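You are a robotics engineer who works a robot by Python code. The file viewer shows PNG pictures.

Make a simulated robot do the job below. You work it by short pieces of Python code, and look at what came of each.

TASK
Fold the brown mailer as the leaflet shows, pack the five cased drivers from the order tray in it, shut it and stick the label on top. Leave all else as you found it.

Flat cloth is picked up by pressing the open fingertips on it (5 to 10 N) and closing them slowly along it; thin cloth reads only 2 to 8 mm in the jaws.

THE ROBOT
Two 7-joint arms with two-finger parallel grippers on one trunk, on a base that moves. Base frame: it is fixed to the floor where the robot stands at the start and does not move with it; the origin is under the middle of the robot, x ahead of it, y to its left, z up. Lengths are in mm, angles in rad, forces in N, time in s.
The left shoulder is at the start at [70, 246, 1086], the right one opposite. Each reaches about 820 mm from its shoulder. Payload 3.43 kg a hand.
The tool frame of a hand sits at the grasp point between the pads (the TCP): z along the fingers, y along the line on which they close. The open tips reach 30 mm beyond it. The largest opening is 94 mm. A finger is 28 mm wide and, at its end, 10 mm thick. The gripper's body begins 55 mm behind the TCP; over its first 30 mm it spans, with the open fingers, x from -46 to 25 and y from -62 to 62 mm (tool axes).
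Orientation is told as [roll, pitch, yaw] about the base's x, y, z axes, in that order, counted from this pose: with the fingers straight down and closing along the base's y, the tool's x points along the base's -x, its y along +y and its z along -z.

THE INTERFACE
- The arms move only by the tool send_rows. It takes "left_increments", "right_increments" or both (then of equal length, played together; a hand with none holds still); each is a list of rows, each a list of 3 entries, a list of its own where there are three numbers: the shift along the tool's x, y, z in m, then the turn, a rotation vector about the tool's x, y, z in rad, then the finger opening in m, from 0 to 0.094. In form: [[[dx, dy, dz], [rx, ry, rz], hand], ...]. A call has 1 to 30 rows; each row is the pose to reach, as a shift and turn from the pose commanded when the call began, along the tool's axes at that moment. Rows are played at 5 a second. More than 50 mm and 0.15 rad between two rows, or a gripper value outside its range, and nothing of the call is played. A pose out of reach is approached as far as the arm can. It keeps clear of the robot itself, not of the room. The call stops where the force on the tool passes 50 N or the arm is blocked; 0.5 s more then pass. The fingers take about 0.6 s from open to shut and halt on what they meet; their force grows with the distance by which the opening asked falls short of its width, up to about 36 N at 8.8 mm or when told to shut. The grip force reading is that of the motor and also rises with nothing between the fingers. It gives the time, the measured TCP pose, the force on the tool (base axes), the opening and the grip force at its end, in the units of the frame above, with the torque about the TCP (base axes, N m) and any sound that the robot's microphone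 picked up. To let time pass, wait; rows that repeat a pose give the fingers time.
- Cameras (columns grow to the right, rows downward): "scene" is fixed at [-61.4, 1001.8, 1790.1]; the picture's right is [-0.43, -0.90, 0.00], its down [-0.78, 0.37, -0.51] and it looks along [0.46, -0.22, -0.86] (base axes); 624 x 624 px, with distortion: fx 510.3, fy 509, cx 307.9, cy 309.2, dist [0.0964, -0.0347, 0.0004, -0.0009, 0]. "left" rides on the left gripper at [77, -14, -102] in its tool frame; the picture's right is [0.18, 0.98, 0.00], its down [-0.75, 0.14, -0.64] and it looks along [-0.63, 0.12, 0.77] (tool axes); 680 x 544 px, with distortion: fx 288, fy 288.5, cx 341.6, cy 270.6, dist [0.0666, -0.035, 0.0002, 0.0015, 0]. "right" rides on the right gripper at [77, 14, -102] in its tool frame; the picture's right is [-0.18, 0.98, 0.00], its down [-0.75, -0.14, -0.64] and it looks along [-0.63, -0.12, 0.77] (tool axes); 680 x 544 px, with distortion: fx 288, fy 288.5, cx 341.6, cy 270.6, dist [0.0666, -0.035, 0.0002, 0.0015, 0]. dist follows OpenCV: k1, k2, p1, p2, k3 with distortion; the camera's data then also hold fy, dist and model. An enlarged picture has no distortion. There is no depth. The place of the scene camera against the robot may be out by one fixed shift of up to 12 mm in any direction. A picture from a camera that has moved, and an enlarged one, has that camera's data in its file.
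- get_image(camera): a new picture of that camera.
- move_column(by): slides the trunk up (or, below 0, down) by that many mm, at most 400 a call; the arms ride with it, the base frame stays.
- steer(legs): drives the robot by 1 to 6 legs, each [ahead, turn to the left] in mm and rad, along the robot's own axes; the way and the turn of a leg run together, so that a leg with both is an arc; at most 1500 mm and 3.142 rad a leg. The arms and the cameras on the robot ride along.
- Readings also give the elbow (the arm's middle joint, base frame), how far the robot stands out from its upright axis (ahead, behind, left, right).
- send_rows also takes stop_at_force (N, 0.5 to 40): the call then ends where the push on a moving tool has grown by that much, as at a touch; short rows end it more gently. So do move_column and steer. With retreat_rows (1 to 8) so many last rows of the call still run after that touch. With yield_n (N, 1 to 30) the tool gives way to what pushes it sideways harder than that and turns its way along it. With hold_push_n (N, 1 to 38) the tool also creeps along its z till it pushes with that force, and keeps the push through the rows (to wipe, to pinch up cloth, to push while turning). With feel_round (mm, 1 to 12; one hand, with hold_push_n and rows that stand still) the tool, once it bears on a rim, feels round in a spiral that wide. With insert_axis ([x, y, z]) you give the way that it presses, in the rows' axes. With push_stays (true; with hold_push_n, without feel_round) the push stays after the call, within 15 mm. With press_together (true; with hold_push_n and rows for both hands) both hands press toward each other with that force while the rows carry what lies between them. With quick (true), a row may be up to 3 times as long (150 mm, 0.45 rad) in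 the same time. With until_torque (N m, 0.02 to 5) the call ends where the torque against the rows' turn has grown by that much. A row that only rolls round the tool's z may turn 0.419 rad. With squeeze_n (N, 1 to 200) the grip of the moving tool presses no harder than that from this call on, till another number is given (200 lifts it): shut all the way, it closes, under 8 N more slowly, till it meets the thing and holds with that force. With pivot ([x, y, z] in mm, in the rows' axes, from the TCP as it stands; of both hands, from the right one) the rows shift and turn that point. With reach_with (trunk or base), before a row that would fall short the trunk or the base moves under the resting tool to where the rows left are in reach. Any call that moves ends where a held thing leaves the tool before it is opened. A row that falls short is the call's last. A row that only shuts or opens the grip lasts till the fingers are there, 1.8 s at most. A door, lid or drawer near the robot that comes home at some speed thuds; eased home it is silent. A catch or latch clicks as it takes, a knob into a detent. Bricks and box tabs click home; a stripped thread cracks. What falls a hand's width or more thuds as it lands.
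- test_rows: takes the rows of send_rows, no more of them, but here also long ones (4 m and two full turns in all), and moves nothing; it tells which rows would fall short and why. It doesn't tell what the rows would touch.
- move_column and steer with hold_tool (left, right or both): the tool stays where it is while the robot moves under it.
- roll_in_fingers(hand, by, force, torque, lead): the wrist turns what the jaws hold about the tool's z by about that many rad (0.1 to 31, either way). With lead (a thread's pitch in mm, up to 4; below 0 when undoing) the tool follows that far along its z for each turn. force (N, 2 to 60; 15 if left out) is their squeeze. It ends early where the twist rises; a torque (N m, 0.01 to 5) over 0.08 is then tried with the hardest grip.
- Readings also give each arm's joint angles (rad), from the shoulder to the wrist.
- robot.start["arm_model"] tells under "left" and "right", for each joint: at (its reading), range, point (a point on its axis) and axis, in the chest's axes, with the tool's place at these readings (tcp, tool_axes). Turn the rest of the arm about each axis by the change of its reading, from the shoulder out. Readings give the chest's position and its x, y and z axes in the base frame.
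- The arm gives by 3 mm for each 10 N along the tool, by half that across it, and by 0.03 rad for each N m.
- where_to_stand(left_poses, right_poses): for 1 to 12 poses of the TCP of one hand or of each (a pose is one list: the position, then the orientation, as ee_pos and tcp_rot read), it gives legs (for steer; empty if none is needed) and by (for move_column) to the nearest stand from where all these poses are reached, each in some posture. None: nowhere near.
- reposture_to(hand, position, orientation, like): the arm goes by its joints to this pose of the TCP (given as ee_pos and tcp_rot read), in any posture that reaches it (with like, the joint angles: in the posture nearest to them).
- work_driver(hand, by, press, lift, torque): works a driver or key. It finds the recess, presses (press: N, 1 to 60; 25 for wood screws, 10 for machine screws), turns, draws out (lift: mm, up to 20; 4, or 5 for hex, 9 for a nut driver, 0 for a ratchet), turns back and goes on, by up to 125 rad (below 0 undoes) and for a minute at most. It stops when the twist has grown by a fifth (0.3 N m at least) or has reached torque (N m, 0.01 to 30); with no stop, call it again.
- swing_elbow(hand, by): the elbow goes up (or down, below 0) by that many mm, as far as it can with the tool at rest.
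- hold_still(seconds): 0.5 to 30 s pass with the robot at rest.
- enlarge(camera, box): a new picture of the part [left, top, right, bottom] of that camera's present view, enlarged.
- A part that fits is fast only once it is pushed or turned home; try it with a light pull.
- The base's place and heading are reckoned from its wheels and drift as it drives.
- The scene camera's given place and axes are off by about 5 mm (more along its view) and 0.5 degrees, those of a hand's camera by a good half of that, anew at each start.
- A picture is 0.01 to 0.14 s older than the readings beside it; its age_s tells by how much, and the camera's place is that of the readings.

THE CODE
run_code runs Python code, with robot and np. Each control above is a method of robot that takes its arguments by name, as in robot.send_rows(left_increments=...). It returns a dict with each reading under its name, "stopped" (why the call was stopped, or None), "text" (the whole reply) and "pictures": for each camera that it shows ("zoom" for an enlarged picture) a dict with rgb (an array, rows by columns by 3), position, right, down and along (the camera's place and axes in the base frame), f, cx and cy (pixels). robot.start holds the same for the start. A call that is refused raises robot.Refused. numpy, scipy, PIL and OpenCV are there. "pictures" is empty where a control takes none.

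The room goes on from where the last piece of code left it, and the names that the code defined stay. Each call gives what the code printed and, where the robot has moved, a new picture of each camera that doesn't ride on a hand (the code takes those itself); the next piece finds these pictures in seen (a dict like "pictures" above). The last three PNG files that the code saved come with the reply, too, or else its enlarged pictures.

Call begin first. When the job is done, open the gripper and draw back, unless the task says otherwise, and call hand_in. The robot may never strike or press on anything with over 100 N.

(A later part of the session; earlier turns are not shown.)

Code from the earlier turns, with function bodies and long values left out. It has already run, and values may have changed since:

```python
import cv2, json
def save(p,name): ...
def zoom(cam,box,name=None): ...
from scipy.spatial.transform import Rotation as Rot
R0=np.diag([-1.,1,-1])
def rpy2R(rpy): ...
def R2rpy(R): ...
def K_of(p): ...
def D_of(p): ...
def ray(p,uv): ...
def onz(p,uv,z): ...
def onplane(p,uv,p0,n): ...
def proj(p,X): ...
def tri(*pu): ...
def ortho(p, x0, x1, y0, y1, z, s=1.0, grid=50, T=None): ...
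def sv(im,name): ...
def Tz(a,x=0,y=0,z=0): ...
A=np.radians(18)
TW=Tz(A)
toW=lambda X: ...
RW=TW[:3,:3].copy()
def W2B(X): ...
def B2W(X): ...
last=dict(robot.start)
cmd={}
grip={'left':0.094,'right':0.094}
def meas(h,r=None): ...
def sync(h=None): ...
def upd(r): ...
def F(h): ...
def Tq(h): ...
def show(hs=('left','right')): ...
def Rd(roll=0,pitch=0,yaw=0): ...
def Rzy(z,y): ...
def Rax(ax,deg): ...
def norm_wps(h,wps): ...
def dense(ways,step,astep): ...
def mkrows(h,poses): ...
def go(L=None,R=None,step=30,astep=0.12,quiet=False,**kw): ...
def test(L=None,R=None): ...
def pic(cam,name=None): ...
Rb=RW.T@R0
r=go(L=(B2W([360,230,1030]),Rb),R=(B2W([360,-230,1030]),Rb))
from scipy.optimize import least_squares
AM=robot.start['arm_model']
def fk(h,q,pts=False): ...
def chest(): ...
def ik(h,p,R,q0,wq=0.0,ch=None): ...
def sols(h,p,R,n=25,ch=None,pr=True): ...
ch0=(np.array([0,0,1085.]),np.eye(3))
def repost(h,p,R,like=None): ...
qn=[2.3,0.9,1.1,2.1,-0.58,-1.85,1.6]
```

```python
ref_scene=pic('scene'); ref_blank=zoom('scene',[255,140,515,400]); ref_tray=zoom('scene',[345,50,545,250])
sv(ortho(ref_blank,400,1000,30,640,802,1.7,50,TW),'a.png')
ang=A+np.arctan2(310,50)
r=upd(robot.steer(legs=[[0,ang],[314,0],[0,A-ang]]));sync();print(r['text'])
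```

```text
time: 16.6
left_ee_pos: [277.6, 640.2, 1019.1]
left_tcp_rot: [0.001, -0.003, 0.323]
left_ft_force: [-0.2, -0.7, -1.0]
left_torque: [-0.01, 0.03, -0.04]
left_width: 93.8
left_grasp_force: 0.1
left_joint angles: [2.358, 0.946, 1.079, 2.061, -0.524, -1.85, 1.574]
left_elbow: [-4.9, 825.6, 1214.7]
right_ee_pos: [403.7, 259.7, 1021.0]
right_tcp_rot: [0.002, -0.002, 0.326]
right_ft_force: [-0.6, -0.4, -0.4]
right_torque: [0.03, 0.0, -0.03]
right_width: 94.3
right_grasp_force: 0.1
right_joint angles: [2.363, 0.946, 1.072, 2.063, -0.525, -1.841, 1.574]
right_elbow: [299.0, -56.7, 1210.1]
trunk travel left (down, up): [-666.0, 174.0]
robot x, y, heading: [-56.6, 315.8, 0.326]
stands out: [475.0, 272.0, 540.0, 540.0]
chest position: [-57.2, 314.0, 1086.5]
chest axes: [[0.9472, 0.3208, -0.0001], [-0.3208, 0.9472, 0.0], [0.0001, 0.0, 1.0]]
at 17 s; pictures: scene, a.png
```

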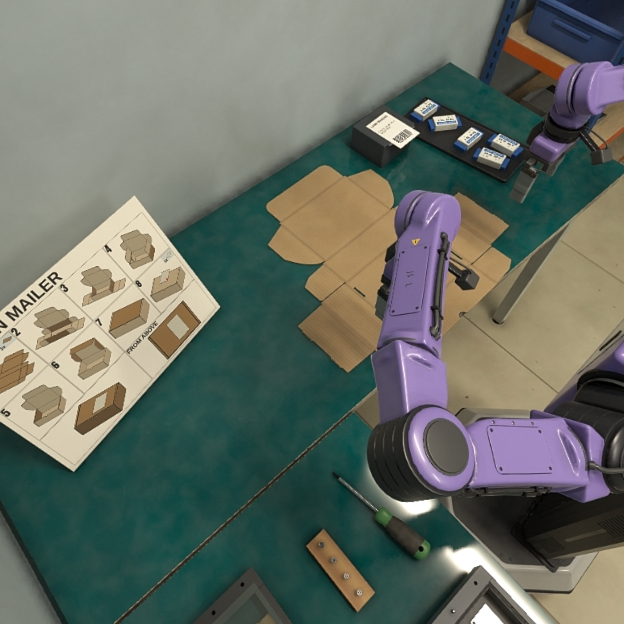

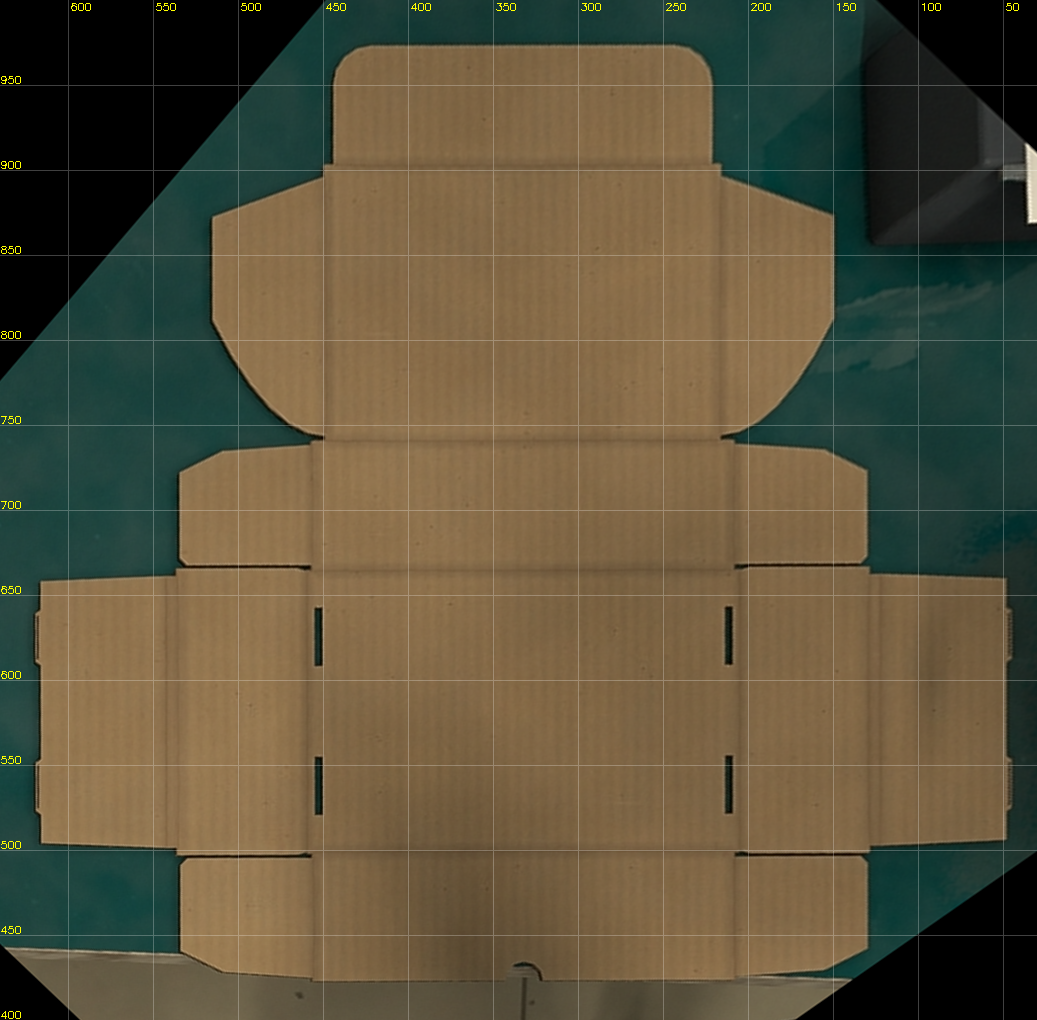

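```python
show()
go(L=([470,450,1000],Rd(),94),R=([470,150,1000],Rd(),94))
pl=pic('left','a.png');pr=pic('right','b.png')
go(R=([465,60,880],Rd(),0))
go(R=([465,60,800],Rd(),0),step=5,stop_at_force=3)
print(last['text'])
```

```text
L p [ 461.8  523.1 1019.1] rpy [ 0.1 -0.2  0.5] F [-0.4 -0.6 -1. ] w 93.8 g 0.1 elb [ 250.5  786.7 1214.7]
R p [ 464.2  122.2 1021. ] rpy [ 0.1 -0.1  0.7] F [-0.7 -0.2 -0.4] w 94.3 g 0.1 elb [ 266.8 -146.3 1210.1]
!! off left [-1.1 -3.1  1.7] 0.004 time: 17.8
left_ee_pos: [307.9, 569.9, 1001.7]
left_tcp_rot: [0.003, -0.001, 0.316]
left_ft_force: [0.4, -0.6, 0.0]
left_torque: [0.05, 0.0, 0.0]
left_width: 93.8
left_grasp_force: 0.0
left_joint angles: [2.271, 0.705, 1.126, 1.991, -0.564, -1.698, 1.632]
left_elbow: [56.3, 789.9, 1233.1]
right_ee_p
L p [ 468.9  446.9 1001.7] rpy [ 0.2 -0.1  0.1] F [ 0.2 -0.7  0. ] w 93.8 g 0.0 elb [ 297.6  733.8 1233.1]
R p [469.9 150.9 997.9] rpy [ 0.2 -0.2  0.3] F [-0.3 -0.3 -0.5] w 94.3 g 0.1 elb [ 283.8 -128.  1217.7]
!! off right [-0.4 -0.  -3.7] 0.007 time: 19.5
left_ee_pos: [307.9, 569.7, 1001.7]
left_tcp_rot: [0.002, -0.001, 0.316]
left_ft_force: [-1.3, 0.4, 0.4]
left_torque: [0.0, 0.04, 0.0]
left_width: 93.8
left_grasp_force: 0.1
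left_joint angles: [2.267, 0.707, 1.126, 1.993, -0.569, -1.695, 1.632]
left_elbow: [56.6, 793.8, 1231.1]
right_ee_p
R p [464.6  60.  876.3] rpy [ 0.3 -0.1  0.2] F [ 0.2 -0.1 -0.3] w 0.2 g 28.1 elb [ 246.6 -182.4 1142.8]
STOP stopped in row 12 (right hand): the force on the tool changed by as much as was asked; the commanded pose now lies on the row's line, as far along as the tool got
R p [466.5  59.5 831.5] rpy [-0.2  0.1 -0.2] F [0.5 0.3 0.7] w 0.2 g 27.8 elb [ 257.6 -178.3 1131.7]
time: 22.5
left_ee_pos: [307.6, 570.0, 1001.8]
left_tcp_rot: [0.002, -0.001, 0.316]
left_ft_force: [0.5, 0.3, -0.6]
left_torque: [0.01, -0.02, 0.0]
left_width: 93.8
left_grasp_force: 0.1
left_joint angles: [2.274, 0.707, 1.127, 1.988, -0.557, -1.703, 1.632]
left_elbow: [56.6, 792.5, 1226.1]
right_ee_pos: [425.3, 200.8, 831.5]
right_tcp_rot: [-0.004, 0.002, 0.31]
right_ft_force: [0.4, 0.4, 0.7]
right_torque: [0.03, 0.01, 0.01]
right_width: 0.2
right_grasp_force: 27.8
right_joint angles: [2.005, 1.131, 0.894, 2.126, -1.134, -1.477, 1.375]
right_elbow: [300.1, -90.0, 1131.7]
right joints allow a turn about the tool's z of: [3.316, -4.363]
trunk travel left (down, up): [-665.0, 175.0]
robot x, y, heading: [-56.6, 315.8, 0.326]
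stands out: [482.0, 272.0, 487.0, 574.0]
chest position: [-57.1, 314.0, 1084.7]
chest axes: [[0.947, 0.3213, 0.0001], [-0.3213, 0.947, 0.0], [-0.0001, 0.0, 1.0]]
stopped in row 12 (right hand): the force on the tool changed by as much as was asked; the commanded pose now lies on the row's line, as far along as the tool got
at 22 s; pictures: scene, a.png, b.png
```

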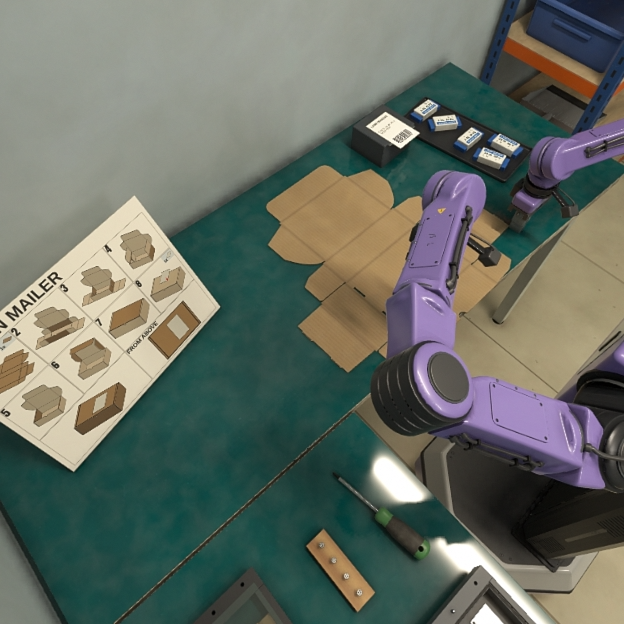

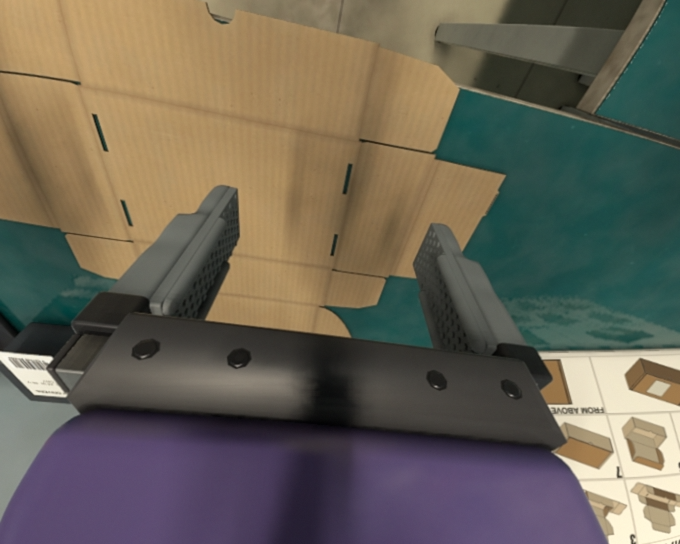

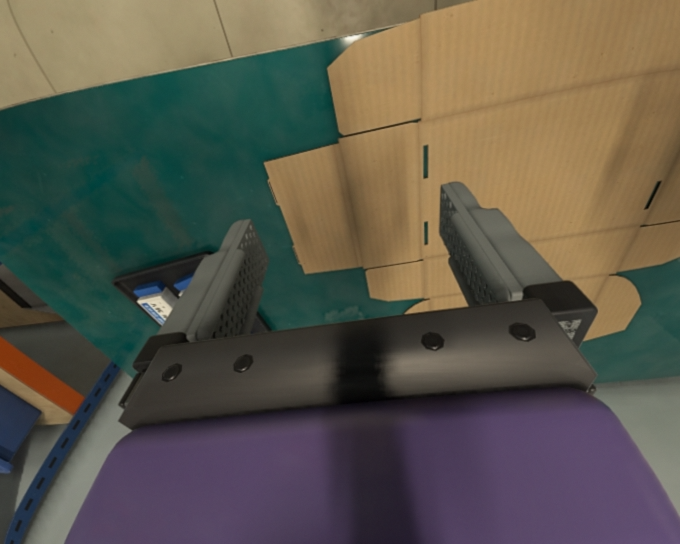

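```python
def go(L=None,R=None,step=30,astep=0.12,quiet=False,settle=0,**kw):
    ways={}
    if L is not None: ways['left']=norm_wps('left',L)
    if R is not None: ways['right']=norm_wps('right',R)
    D=dense(ways,step,astep);hs=list(D)
    for h in hs: D[h]+= [D[h][-1]]*settle
    n=len(D[hs[0]])
    for i in range(0,n,30):
        args={h+'_increments':mkrows(h,D[h][i:i+30]) for h in hs}
        r=upd(robot.send_rows(**args,**kw))
        for ln in r['text'].split('\n'):
            if any(w in ln for w in ('sound','click','thud','microphone','heard','out of reach','crack')): print('>>',ln)
        short='out of reach' in r['text']
        for h in hs:
            p,Rr,g=D[h][i:i+30][-1];grip[h]=g
            if r['stopped'] or short or 'hold_push_n' in kw or 'yield_n' in kw:
                sync(h)
                if not short: cmd[h]=(cmd[h][0]-0.2*F(h)*(np.linalg.norm(F(h))>2),cmd[h][1])
            else:
                cmd[h]=(p,Rr);pm,Rm=meas(h)
                e=np.linalg.norm(pm-p);ea=Rot.from_matrix(Rm.T@Rr).magnitude()
                if e>5+0.35*np.linalg.norm(F(h)) or ea>0.05: print('!! off',h,pm-p,round(ea,3))
        if r['stopped'] or short:
            if r['stopped']: print('STOP',r['stopped'][:110])
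            break
    if not quiet: show(hs)
    return r
for z in (830,829,828):
    go(R=([466,60,z],Rd()),settle=3)
go(R=([466,60,850],Rd(),94),settle=2)
pr=pic('right','a.png')
zoom('right',[200,20,500,260],'b.png')
sv(ortho(pr,400,750,0,350,803,2.5,50,TW),'c.png')
```

```text
R p [466.3  59.5 831.5] rpy [ 0.2 -0.2  0.3] F [ 1.  -0.9  2.7] w 0.2 g 28.1 elb [ 257.6 -181.4 1127.1]
R p [466.3  59.5 831.4] rpy [ 0.2 -0.2  0.3] F [ 1.8 -2.5  5. ] w 0.2 g 28.5 elb [ 256.3 -181.4 1128. ]
R p [466.3  59.5 831.4] rpy [ 0.2 -0.2  0.3] F [ 1.7 -3.4  7.9] w 0.2 g 28.3 elb [ 256.3 -181.4 1128. ]
R p [465.6  61.4 848.2] rpy [ 0.2 -0.2  0.3] F [-0.6 -0.  -0.4] w 94.0 g 0.1 elb [ 251.3 -180.3 1132.8]
at 26 s; pictures: scene, a.png, b.png, c.png
```

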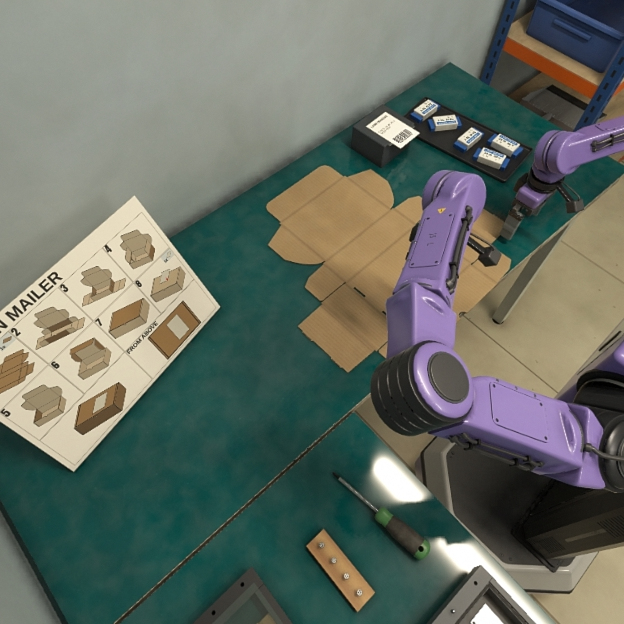

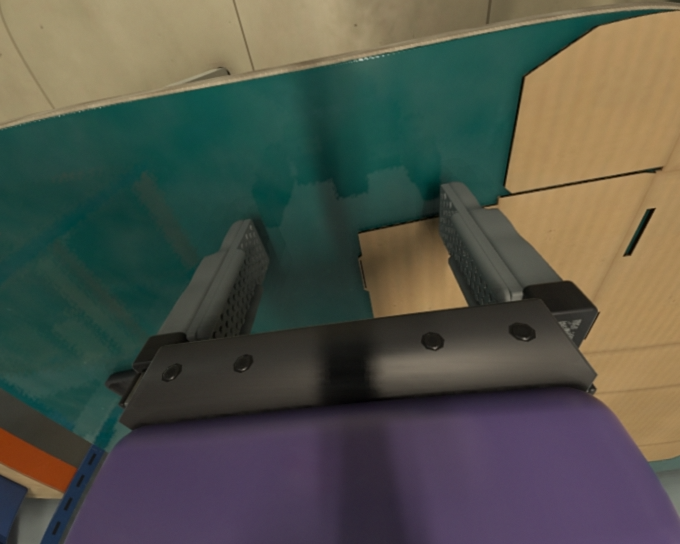

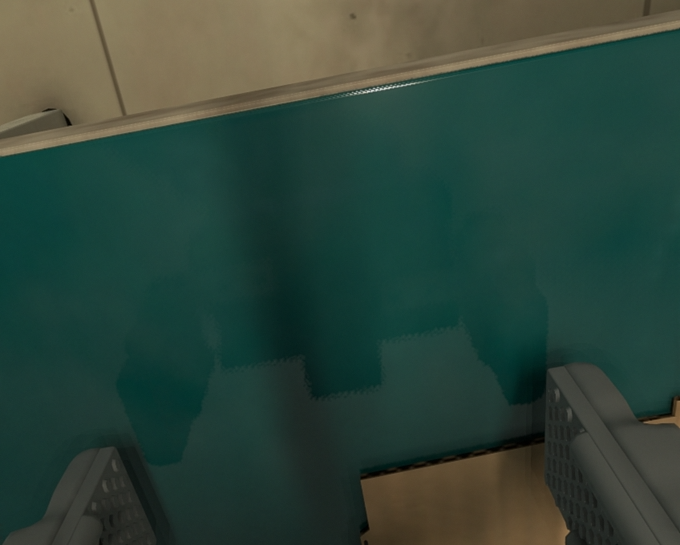

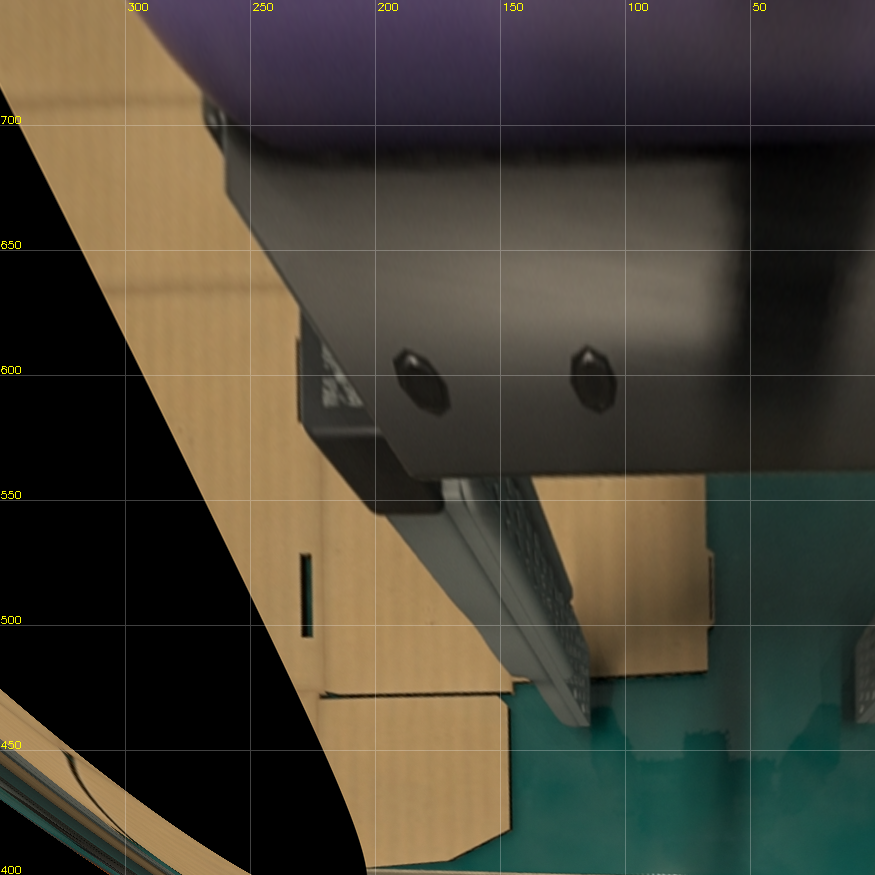

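```python
ZT=801.4
cal={'left':[],'right':[]}
def snap(h):
    r=robot.get_image(camera=h);p=r['pictures'][h];p['tool']=(np.array(last[h+'_ee_pos']),rpy2R(last[h+'_tcp_rot']));return p
go(L=([480,600,1000],Rd(),94),R=([470,100,950],Rd(),94),quiet=True)
for p,R in [([500,300,980],Rd(0,10,0)),([560,330,1020],Rd(0,20,0)),([540,230,930],Rd(0,10,45)),([560,230,960],Rd(0,10,90)),([560,330,1000],Rd(0,15,90)),([520,330,950],Rd(0,10,-40)),([500,230,900],Rd(0,10,0))]:
    go(R=(p,R),settle=3,quiet=True);cal['right'].append(snap('right'))
go(R=([480,80,1000],Rd()),quiet=True)
for p,R in [([500,400,980],Rd(0,10,0)),([560,370,1020],Rd(0,20,0)),([540,470,930],Rd(0,10,-45)),([560,470,960],Rd(0,10,-90)),([560,370,1000],Rd(0,15,-90)),([520,370,950],Rd(0,10,40)),([500,470,900],Rd(0,10,0))]:
    go(L=(p,R),settle=3,quiet=True);cal['left'].append(snap('left'))
go(L=([480,600,1000],Rd()))
def mont(ims,n=3,s=0.5):
    ims=[cv2.resize(i,None,fx=s,fy=s,interpolation=cv2.INTER_AREA) for i in ims]
    H=max(i.shape[0] for i in ims);Wd=max(i.shape[1] for i in ims)
    ims=[np.pad(i,((0,H-i.shape[0]),(0,Wd-i.shape[1]),(0,0))) for i in ims]
    while len(ims)%n: ims.append(np.zeros_like(ims[0]))
    return np.vstack([np.hstack(ims[i:i+n]) for i in range(0,len(ims),n)])
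sv(mont([p['rgb'] for p in cal['right']+cal['left']],4,0.45),'a.png')
```

```text
L p [480.5 602.  999. ] rpy [-0.4  0.  -0. ] F [ 0.1  0.2 -1. ] w 93.8 g 0.0 elb [ 215.4  809.8 1192.3]
at 63 s; pictures: scene, a.png
```

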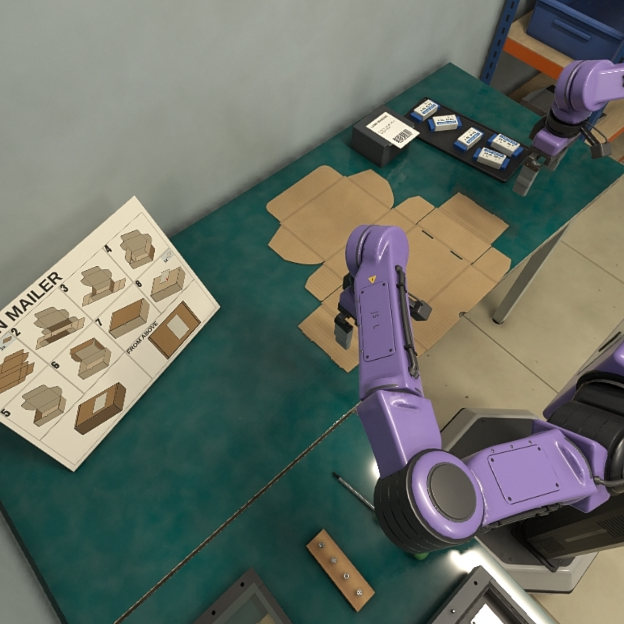

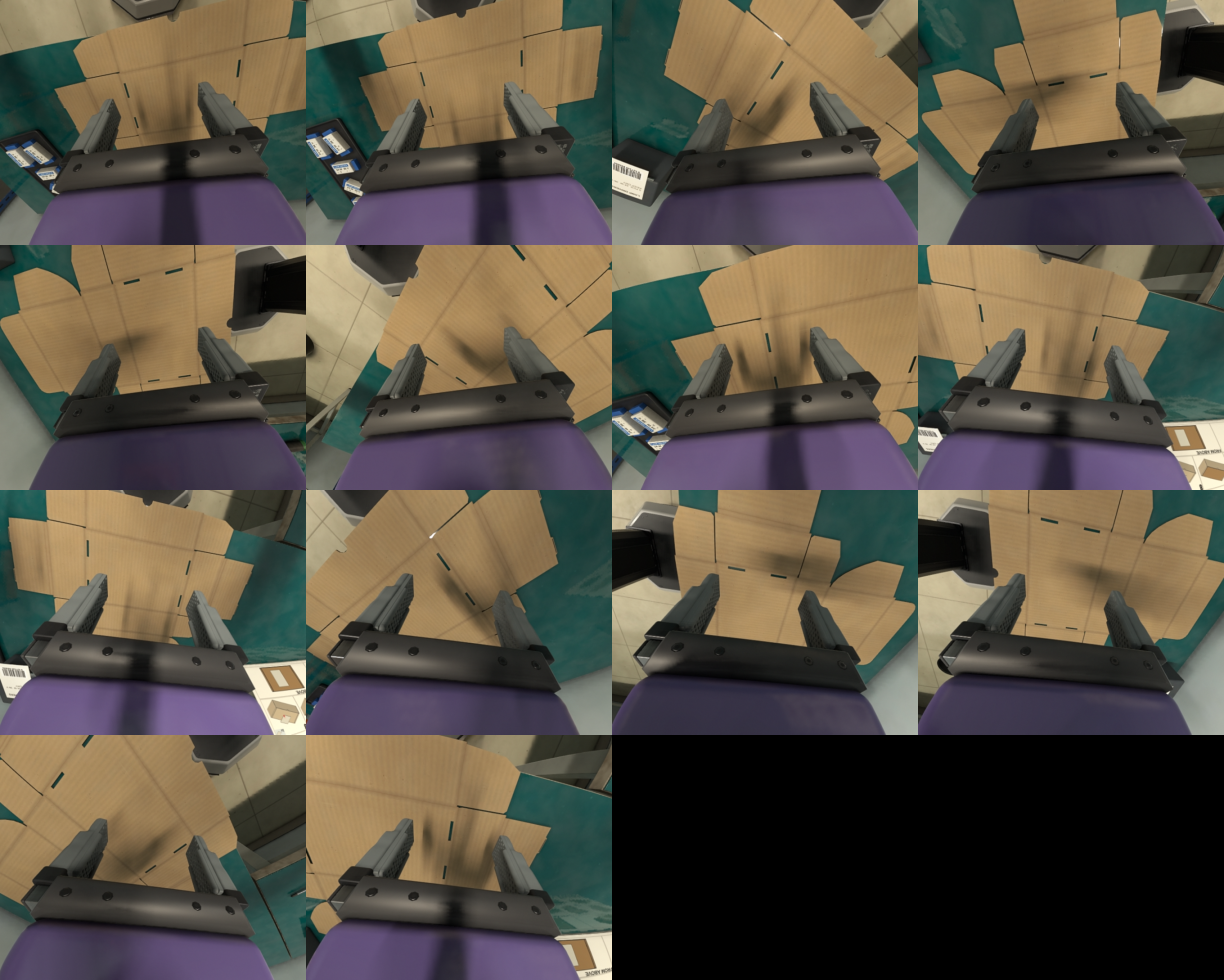

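```python
from scipy import ndimage as ndi
def find_slot(p,Xw,z=803.4,rad=30):
    s=4.0
    im=ortho(p,Xw[0]-rad,Xw[0]+rad,Xw[1]-20,Xw[1]+20,z,s,0,TW).astype(float)
    r=im[...,0];med=np.median(r);m=r<0.58*med
    lab,n=ndi.label(m);best=None
    for i in range(1,n+1):
        yy,xx=np.nonzero(lab==i)
        if yy.min()==0 or xx.min()==0 or yy.max()==m.shape[0]-1 or xx.max()==m.shape[1]-1: continue
        Lx=(yy.max()-yy.min())/s;Ly=(xx.max()-xx.min())/s
        if 29<Lx<38 and 2.5<Ly<9:
            best=np.array([Xw[0]+rad-(yy.min()+yy.max())/2/s,Xw[1]+20-xx.mean()/s,z])
    return best
slots0=np.array([[511,228],[599,228],[511,467],[599,467.]])
obs=[]
for h in cal:
    for p in cal[h]:
        o=[]
        for k,s0 in enumerate(slots0):
            X=find_slot(p,s0)
            if X is not None: obs.append((h,p,k,proj(p,W2B(X))[0]));o.append((k,X[:2].round(1).tolist()))
        print(h,o)
def fixcam(p,c):
    q=dict(p);Rc=np.stack([p['right'],p['down'],p['along']],1)
    q['position']=np.array(p['position'])+Rc@c[:3];Rn=Rc@Rot.from_rotvec(c[3:]/300).as_matrix()
    q['right'],q['down'],q['along']=Rn.T;return q
def res(x):
    c={'left':x[:6],'right':x[6:12]};S=x[12:20].reshape(4,2);z=x[20]
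    out=[]
    for h,p,k,uv in obs: out+=list(proj(fixcam(p,c[h]),W2B([*S[k],z]))[0]-uv)
    return np.r_[out,x[:12]*0.2,(z-803.4)*1.0]
s=least_squares(res,np.r_[np.zeros(12),slots0.ravel(),803.4])
print(s.x[:6],s.x[6:12],s.x[12:20].reshape(4,2),s.x[20],'rms',np.sqrt(np.mean(s.fun[:-13]**2)))
CC={'left':s.x[:6],'right':s.x[6:12]};SL=s.x[12:20].reshape(4,2)
```

```text
left [(0, [513.2, 222.7]), (2, [512.6, 462.7]), (3, [599.4, 463.2])]
left [(0, [513.4, 221.7]), (2, [512.1, 461.8]), (3, [599.2, 462.0])]
left [(2, [509.9, 460.8]), (3, [597.0, 461.1])]
left [(2, [504.4, 463.3]), (3, [592.1, 463.9])]
left [(0, [506.8, 223.7]), (1, [593.2, 224.2]), (2, [505.8, 463.2]), (3, [592.5, 463.7])]
left [(1, [602.1, 225.5]), (2, [514.0, 465.5]), (3, [601.0, 465.7])]
left [(2, [512.5, 461.2]), (3, [599.8, 461.6])]
right [(0, [513.9, 230.2]), (1, [599.8, 231.4]), (2, [509.9, 467.9])]
right [(0, [515.2, 228.5]), (1, [601.1, 229.8]), (2, [511.2, 465.5])]
right [(0, [510.0, 228.4]), (1, [595.6, 229.6])]
right [(0, [510.1, 229.9]), (1, [595.8, 231.0])]
right [(0, [510.8, 230.2]), (1, [596.2, 231.6]), (2, [506.9, 467.2]), (3, [592.9, 468.6])]
right [(1, [600.1, 230.1]), (3, [595.8, 467.1])]
right [(0, [513.2, 230.3]), (3, [595.0, 467.9])]
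[ 3.2 -3.   1.7 -0.2  1.3 -0.5] [-1.7  2.  -0.3  3.4 -1.   2.4] [[511.4 227.8]
 [597.1 228.4]
 [509.7 465.5]
 [595.9 466.2]] 803.0955246403972 rms 0.6901418772014547
at 63 s; pictures: none, as the robot has not moved
```

```python
ctr=SL.mean(0);yaw=np.arctan2((SL[1]+SL[3]-SL[0]-SL[2])[1],(SL[1]+SL[3]-SL[0]-SL[2])[0]);print(ctr,np.degrees(yaw))
TB=TW@Tz(yaw,ctr[0],ctr[1],0)
p=fixcam(cal['right'][1],CC['right']);sv(ortho(p,-170,170,-300,0,803.3,3,20,TB),'a.png')
p=fixcam(cal['right'][4],CC['right']);sv(ortho(p,60,400,-210,130,803.3,3,20,TB),'b.png')
p=fixcam(cal['left'][0],CC['left']);sv(ortho(p,-170,170,0,300,803.3,3,20,TB),'c.png')
```

```text
[553.5 347. ] 0.4410665167424968
at 63 s; pictures: a.png, b.png, c.png
```

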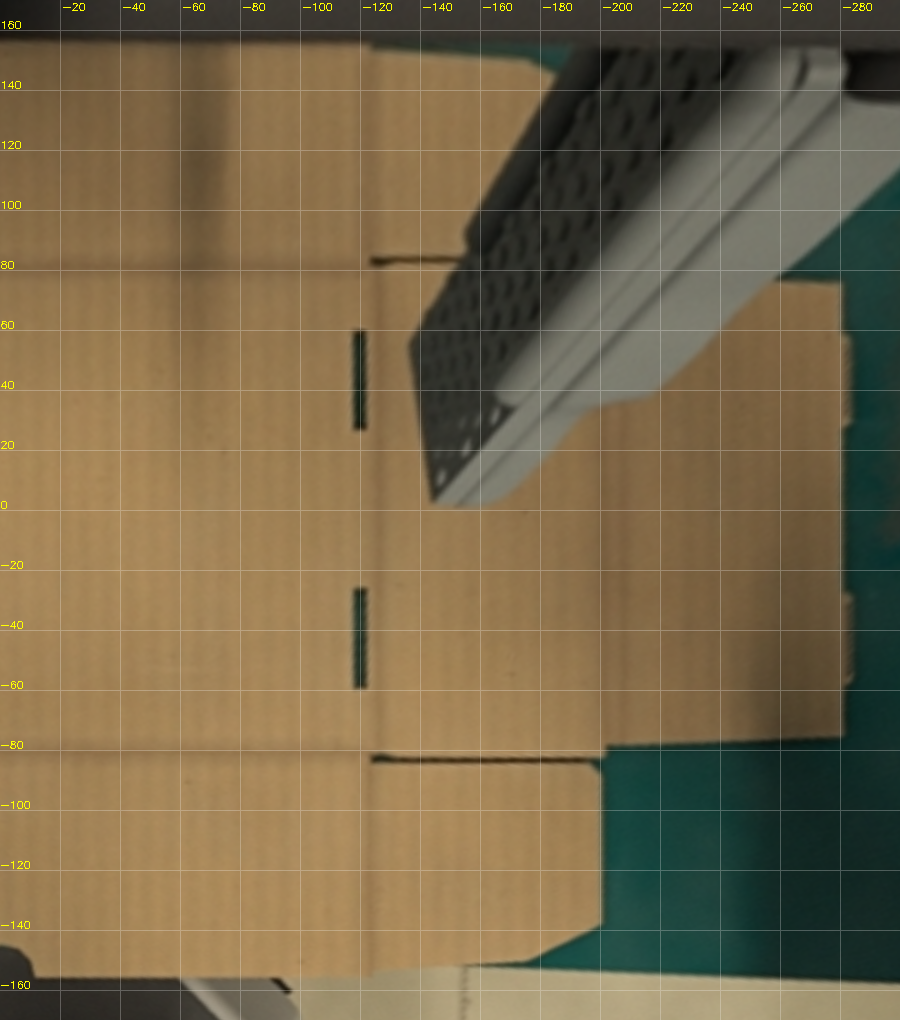

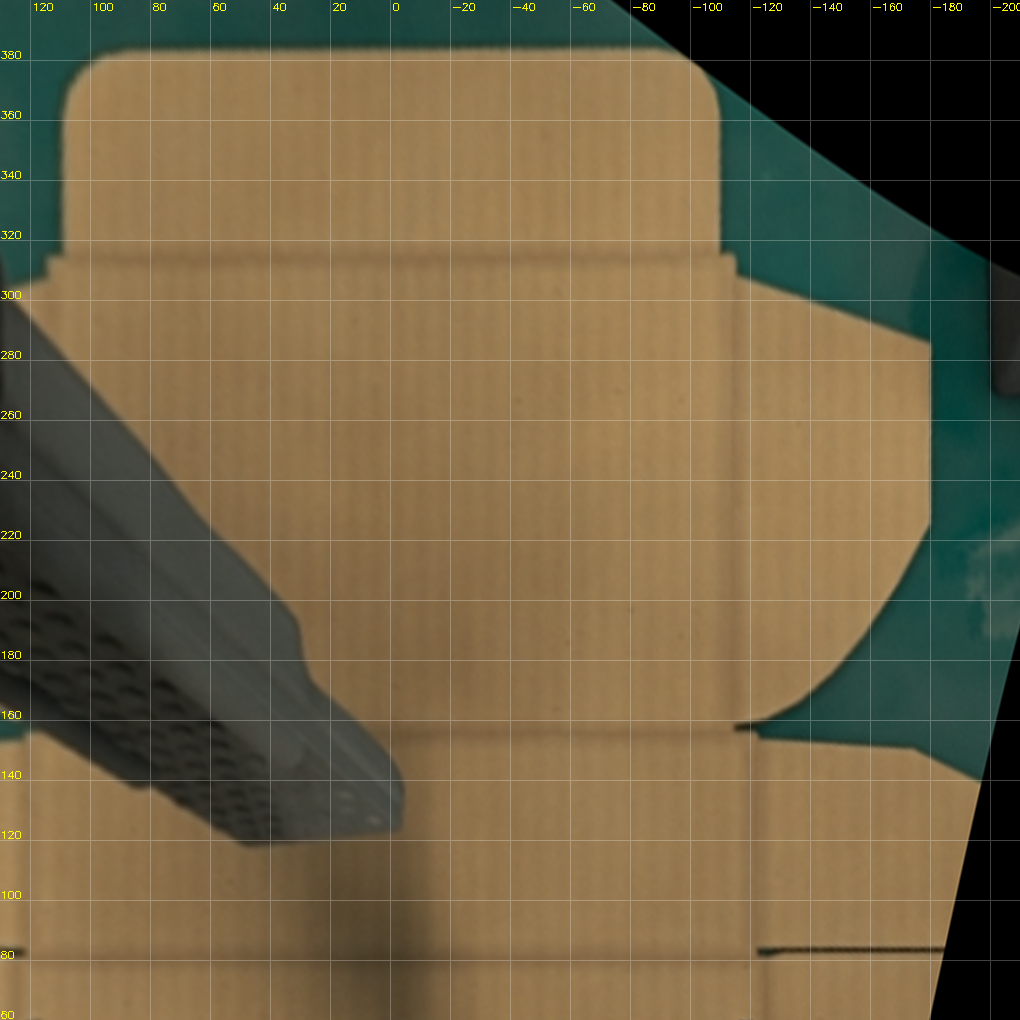

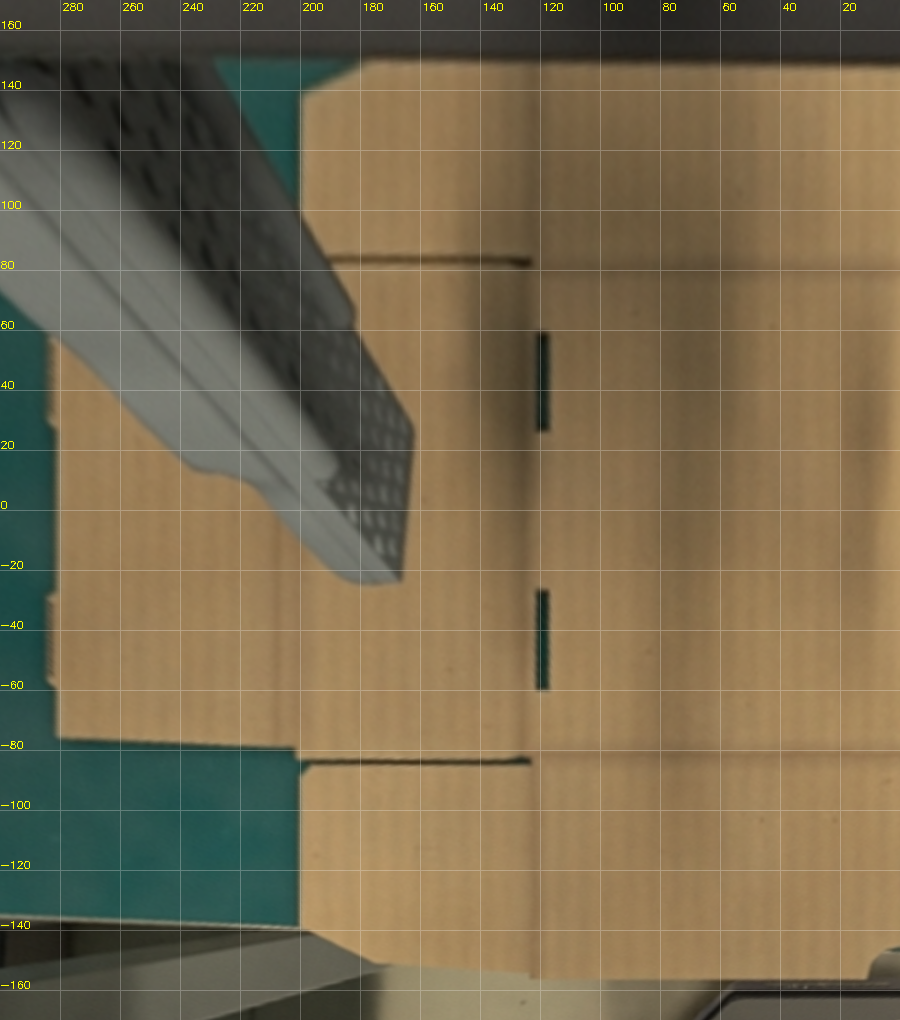

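```python
def mir(P): return [(x,-y) for x,y in P]
def mirx(P): return [(-x,y) for x,y in P]
earB=[(84,123),(84,197),(87,200),(139,200),(150,175),(153,123)]
dust=[(158,115),(160,125),(175,147),(200,166),(225,180),(286,180),(308,115)]
inner=[(-79,207.5),(-76,281),(-58,281),(-58,284),(-28,284),(-28,281),(28,281),(28,284),(58,284),(58,281),(76,281),(79,207.5)]
rect=lambda x0,x1,y0,y1:[(x0,y0),(x1,y0),(x1,y1),(x0,y1)]
# name: parent, hinge point, outward direction, polygon
PAN={'base':(None,None,None,rect(-81,81,-126,126)),
'F':('base',(-81,0),(-1,0),rect(-156,-81,-123,123)),'B':('base',(81,0),(1,0),rect(81,156,-123,123)),
'eFL':('F',(0,123),(0,1),mirx(earB)),'eFR':('F',(0,-123),(0,-1),mir(mirx(earB))),
'eBL':('B',(0,123),(0,1),earB),'eBR':('B',(0,-123),(0,-1),mir(earB)),
'SL':('base',(0,126),(0,1),rect(-82,82,126,201)),'SR':('base',(0,-126),(0,-1),rect(-82,82,-201,-126)),
'tL':('SL',(0,201),(0,1),rect(-79,79,201,207.5)),'tR':('SR',(0,-201),(0,-1),rect(-79,79,-207.5,-201)),
'IL':('tL',(0,207.5),(0,1),inner),'IR':('tR',(0,-207.5),(0,-1),mir(inner)),
'lid':('B',(156,0),(1,0),rect(156,314,-115,115)),
'tuck':('lid',(314,0),(1,0),[(314,110),(365,109),(378,103),(384,90),(384,-90),(378,-103),(365,-109),(314,-110)]),
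'dL':('lid',(0,115),(0,1),dust),'dR':('lid',(0,-115),(0,-1),mir(dust))}
box={'x':553.5,'y':347.0,'yaw':0.44};ang={}
ZB=802.6
def Tbox(b=None):
    b=b or box;return Tz(np.radians(b['yaw']),b['x'],b['y'],ZB+b.get('z',0))
def Tpan(n,a=None,b=None):
    a=ang if a is None else a
    par,hp,d,_=PAN[n]
    if par is None: return Tbox(b)
    ax=np.cross([d[0],d[1],0],[0,0,1.]);R=Rax(ax,a.get(n,0));T=np.eye(4);T[:3,:3]=R;h=np.array([*hp,0.]);T[:3,3]=h-R@h
    return Tpan(par,a,b)@T
def PP(n,x,y,z=0,a=None,b=None): return (Tpan(n,a,b)@np.array([x,y,z,1.]))[:3]
def BX(x,y,z=0): return PP('base',x,y,z)
def draw(p,a=None,b=None,s=1.0,names=None):
    im=cv2.resize(p['rgb'],None,fx=s,fy=s,interpolation=cv2.INTER_CUBIC) if s!=1 else p['rgb'].copy()
    polys=[(n,PAN[n][3]) for n in (names or PAN)]+[('base',rect(x0,x1,y-2,y+2)) for x0,x1 in((-60,-27),(27,60)) for y in(-119.3,119.3)]
    for n,poly in polys:
        T=Tpan(n,a,b);P=np.array([(x,y,0,1.) for x,y in poly+[poly[0]]])
        Q=np.vstack([np.linspace(P[i],P[i+1],max(2,int(np.linalg.norm(P[i+1]-P[i])/4))) for i in range(len(poly))])
        X=(Q@T.T@TW.T)[:,:3];C=X-p['position'];dz=C@np.array(p['along']);ok=(dz>0.5*np.linalg.norm(C,axis=1))
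        if ok.any():
            for u,v in (proj(p,X[ok])+0.5)*s-0.5:
                if 0<=u<im.shape[1] and 0<=v<im.shape[0]: im[int(v):int(v)+2,int(u):int(u)+2]=(255,0,0) if n!='base' else (0,80,255)
    return im
pairs=[((538,452.5),(-43,119.3)),((626,452.5),(43,119.3)),((538.5,211.5),(-43,-119.3)),((626,211.5),(43,-119.3)),((504.5,616),(-76,281)),((658,616),(76,281)),((507,48),(-76,-281)),((660,48),(76,-281)),((872.5,515),(286,180)),((873.5,150),(286,-180)),((811,515),(225,180)),((811,150),(225,-180)),((424,456),(-156,123)),((424,208),(-156,-123))]
UV=proj(ref_blank,[W2B([*a,802]) for a,b in pairs]);XB=np.array([W2B(BX(*b,0.7)) for a,b in pairs])
s=least_squares(lambda c:np.r_[(proj(fixcam(ref_blank,c),XB)-UV).ravel(),c*0.03],np.zeros(6));print(s.x,np.sqrt(np.mean(s.fun[:-6]**2)))
CC['scene']=s.x
def pic(cam,name=None):
    p=fixcam(robot.get_image(camera=cam)['pictures'][cam],CC[cam])
    if name: save(p,name)
    return p
def zoom(cam,box_,name=None):
    p=fixcam(robot.enlarge(camera=cam,box=[int(v) for v in box_])['pictures']['zoom'],CC[cam])
    if name: save(p,name)
    return p
sv(draw(fixcam(ref_blank,CC['scene']),s=1.5),'a.png')
sv(ortho(fixcam(ref_scene,CC['scene']),300,1100,-350,900,801.4,0.8,50,TW),'b.png')
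```

```text
[ 8.2 24.8 -0.8 -0.4  1.1 -1.8] 0.3589222109995232
at 63 s; pictures: a.png, b.png
```

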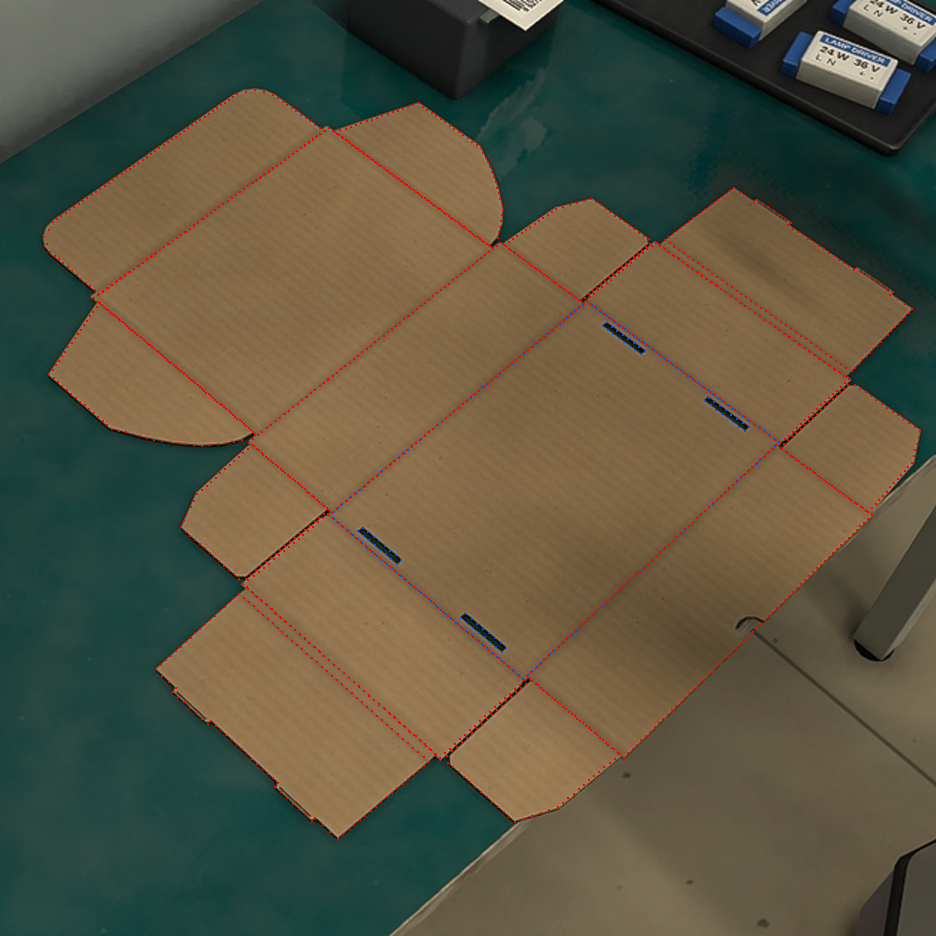

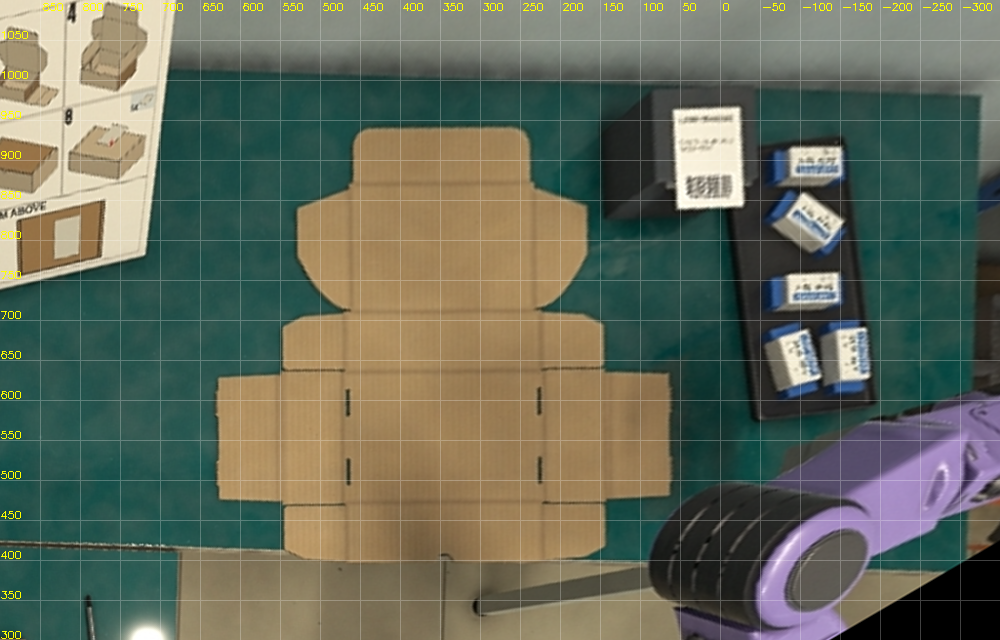

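```python
def tip(p,R,off=(0,0,30)): return np.array(p,float)-R@np.array(off,float)
def tipof(h,off=(0,0,30)):
    p,R=meas(h);return p+R@np.array(off,float)
RL=Rd(0,0,-90)
go(L=[(tip(BX(20,60,120),RL),RL,0),(tip(BX(20,60,12),RL),RL,0)],settle=2)
go(L=(tip(BX(20,60,-3),RL),RL),step=3,settle=3)
print(tipof('left'))
p=cmd['left'][0]
go(L=(p+[-18,0,0],RL),step=3,settle=3)
print(tipof('left'))
pl=pic('left');sv(draw(pl,b=dict(box,x=box['x']-18),s=1.4),'a.png')
```

```text
L p [574.5 408.8 844.8] rpy [ -0.2  -0.2 -90. ] F [-0.3 -0.1  0. ] w 0.0 g 27.9 elb [ 377.5  667.7 1113.8]
L p [571.9 409.1 832.1] rpy [ -0.1   0.  -89.9] F [-0.7  0.8  7.3] w 0.0 g 28.1 elb [ 380.6  667.7 1112.8]
[571.9 409.1 802.1]
L p [555.  407.3 832.7] rpy [  0.5   0.  -90. ] F [4.8 0.1 6.3] w 0.0 g 28.1 elb [ 375.1  674.5 1116.7]
[555.3 407.3 802.7]
at 71 s; pictures: scene, a.png
```

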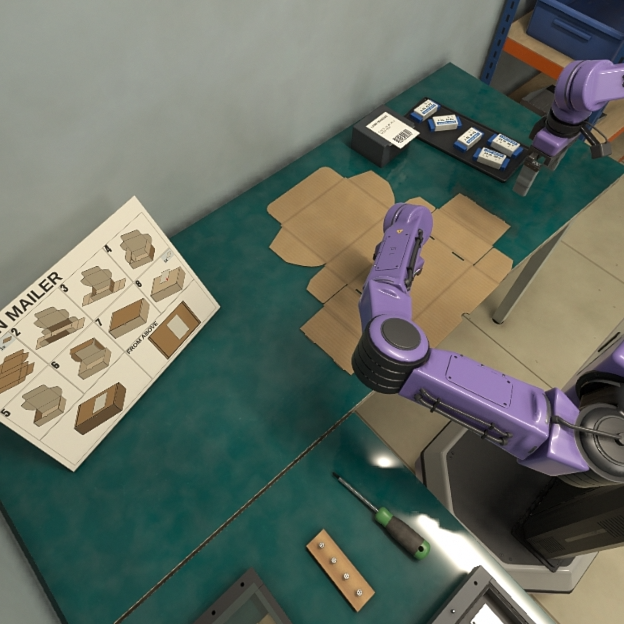

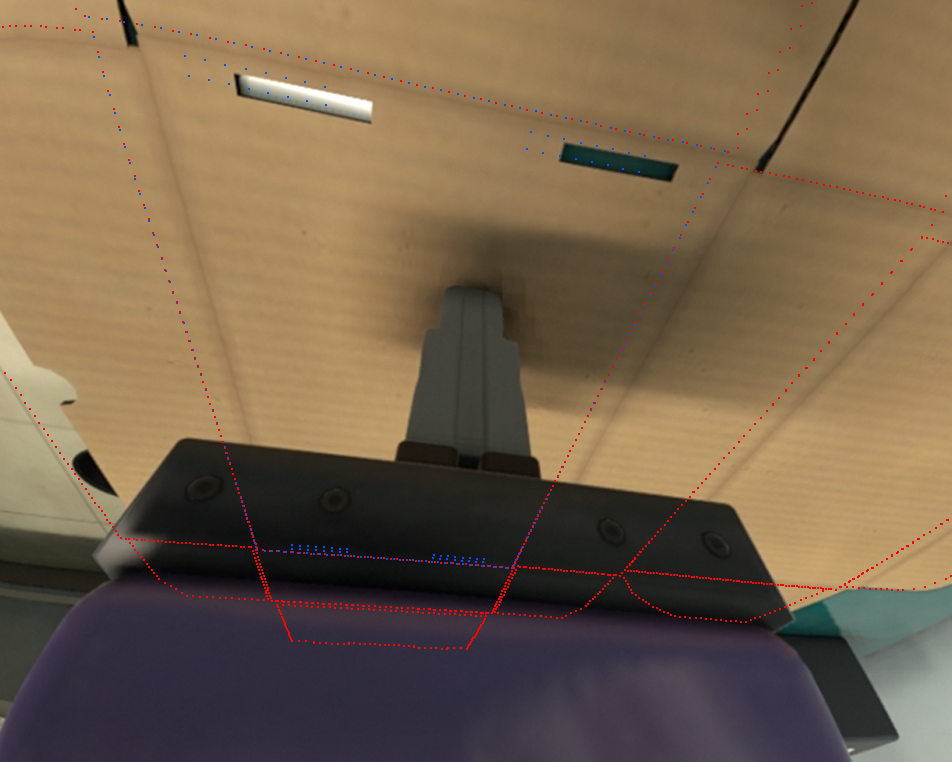

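```python
SLB=np.array([[-43,-119],[43,-119],[-43,119],[43,119.]])
def find_slot2(p,k,rad=34):
    s=4.0;T=TW@Tbox();x,y=SLB[k]
    im=ortho(p,x-rad,x+rad,y-18,y+18,0.7,s,0,T).astype(float)
    tan=(im[...,0]-im[...,2])/(im.sum(2)+30);m=tan<0.5*np.median(tan)
    lab,n=ndi.label(m)
    for i in range(1,n+1):
        yy,xx=np.nonzero(lab==i)
        if yy.min()==0 or xx.min()==0 or yy.max()==m.shape[0]-1 or xx.max()==m.shape[1]-1: continue
        if 29<(yy.max()-yy.min())/s<38 and 2.5<(xx.max()-xx.min())/s<10:
            return BX(x+rad-(yy.min()+yy.max())/2/s,y+18-xx.mean()/s)[:2]
def locate(ps_,apply=True):
    o=[(k,find_slot2(p,k)) for p in ps_ for k in range(4)];o=[(k,X) for k,X in o if X is not None]
    if len(o)<2: print('slots',o);return
    f=lambda v:np.concatenate([(Tz(np.radians(v[2]),v[0],v[1])@[*SLB[k],0,1])[:2]-X for k,X in o])
    s=least_squares(f,[box['x'],box['y'],box['yaw']]);print('box',s.x.round(2),[k for k,X in o],'res',np.abs(s.fun).max().round(1))
    if apply: box.update(x=s.x[0],y=s.x[1],yaw=s.x[2])
box['x']=547
RR=Rd(0,-45,0);print(RR)
go(R=[(tip(BX(-170,-100,100),RR),RR,0)],settle=2)
pr=pic('right');locate([pl,pr]);sv(draw(pr,s=1.4),'a.png');print(last['right_joint angles'])
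```

```text
[[-0.7  0.   0.7]
 [ 0.   1.   0. ]
 [-0.7  0.  -0.7]]
>> right hand out of reach, approached as far as the arm can: row 5 (row 5: joint 4 at its end (1 is at the shoulder); short by 28.0 mm and 0.105 rad)
R p [418.5 164.2 961.3] rpy [  0.1 -22.4   0. ] F [ 1.1 -0.6  0.5] w 0.0 g 27.0 elb [ 245.8 -145.1 1226.1]
box [547.4 346.8   0.9] [2, 3, 0] res 0.9
[2.513, 0.929, 0.901, 2.512, -1.145, -1.41, 1.883]
at 73 s; pictures: scene, a.png
```

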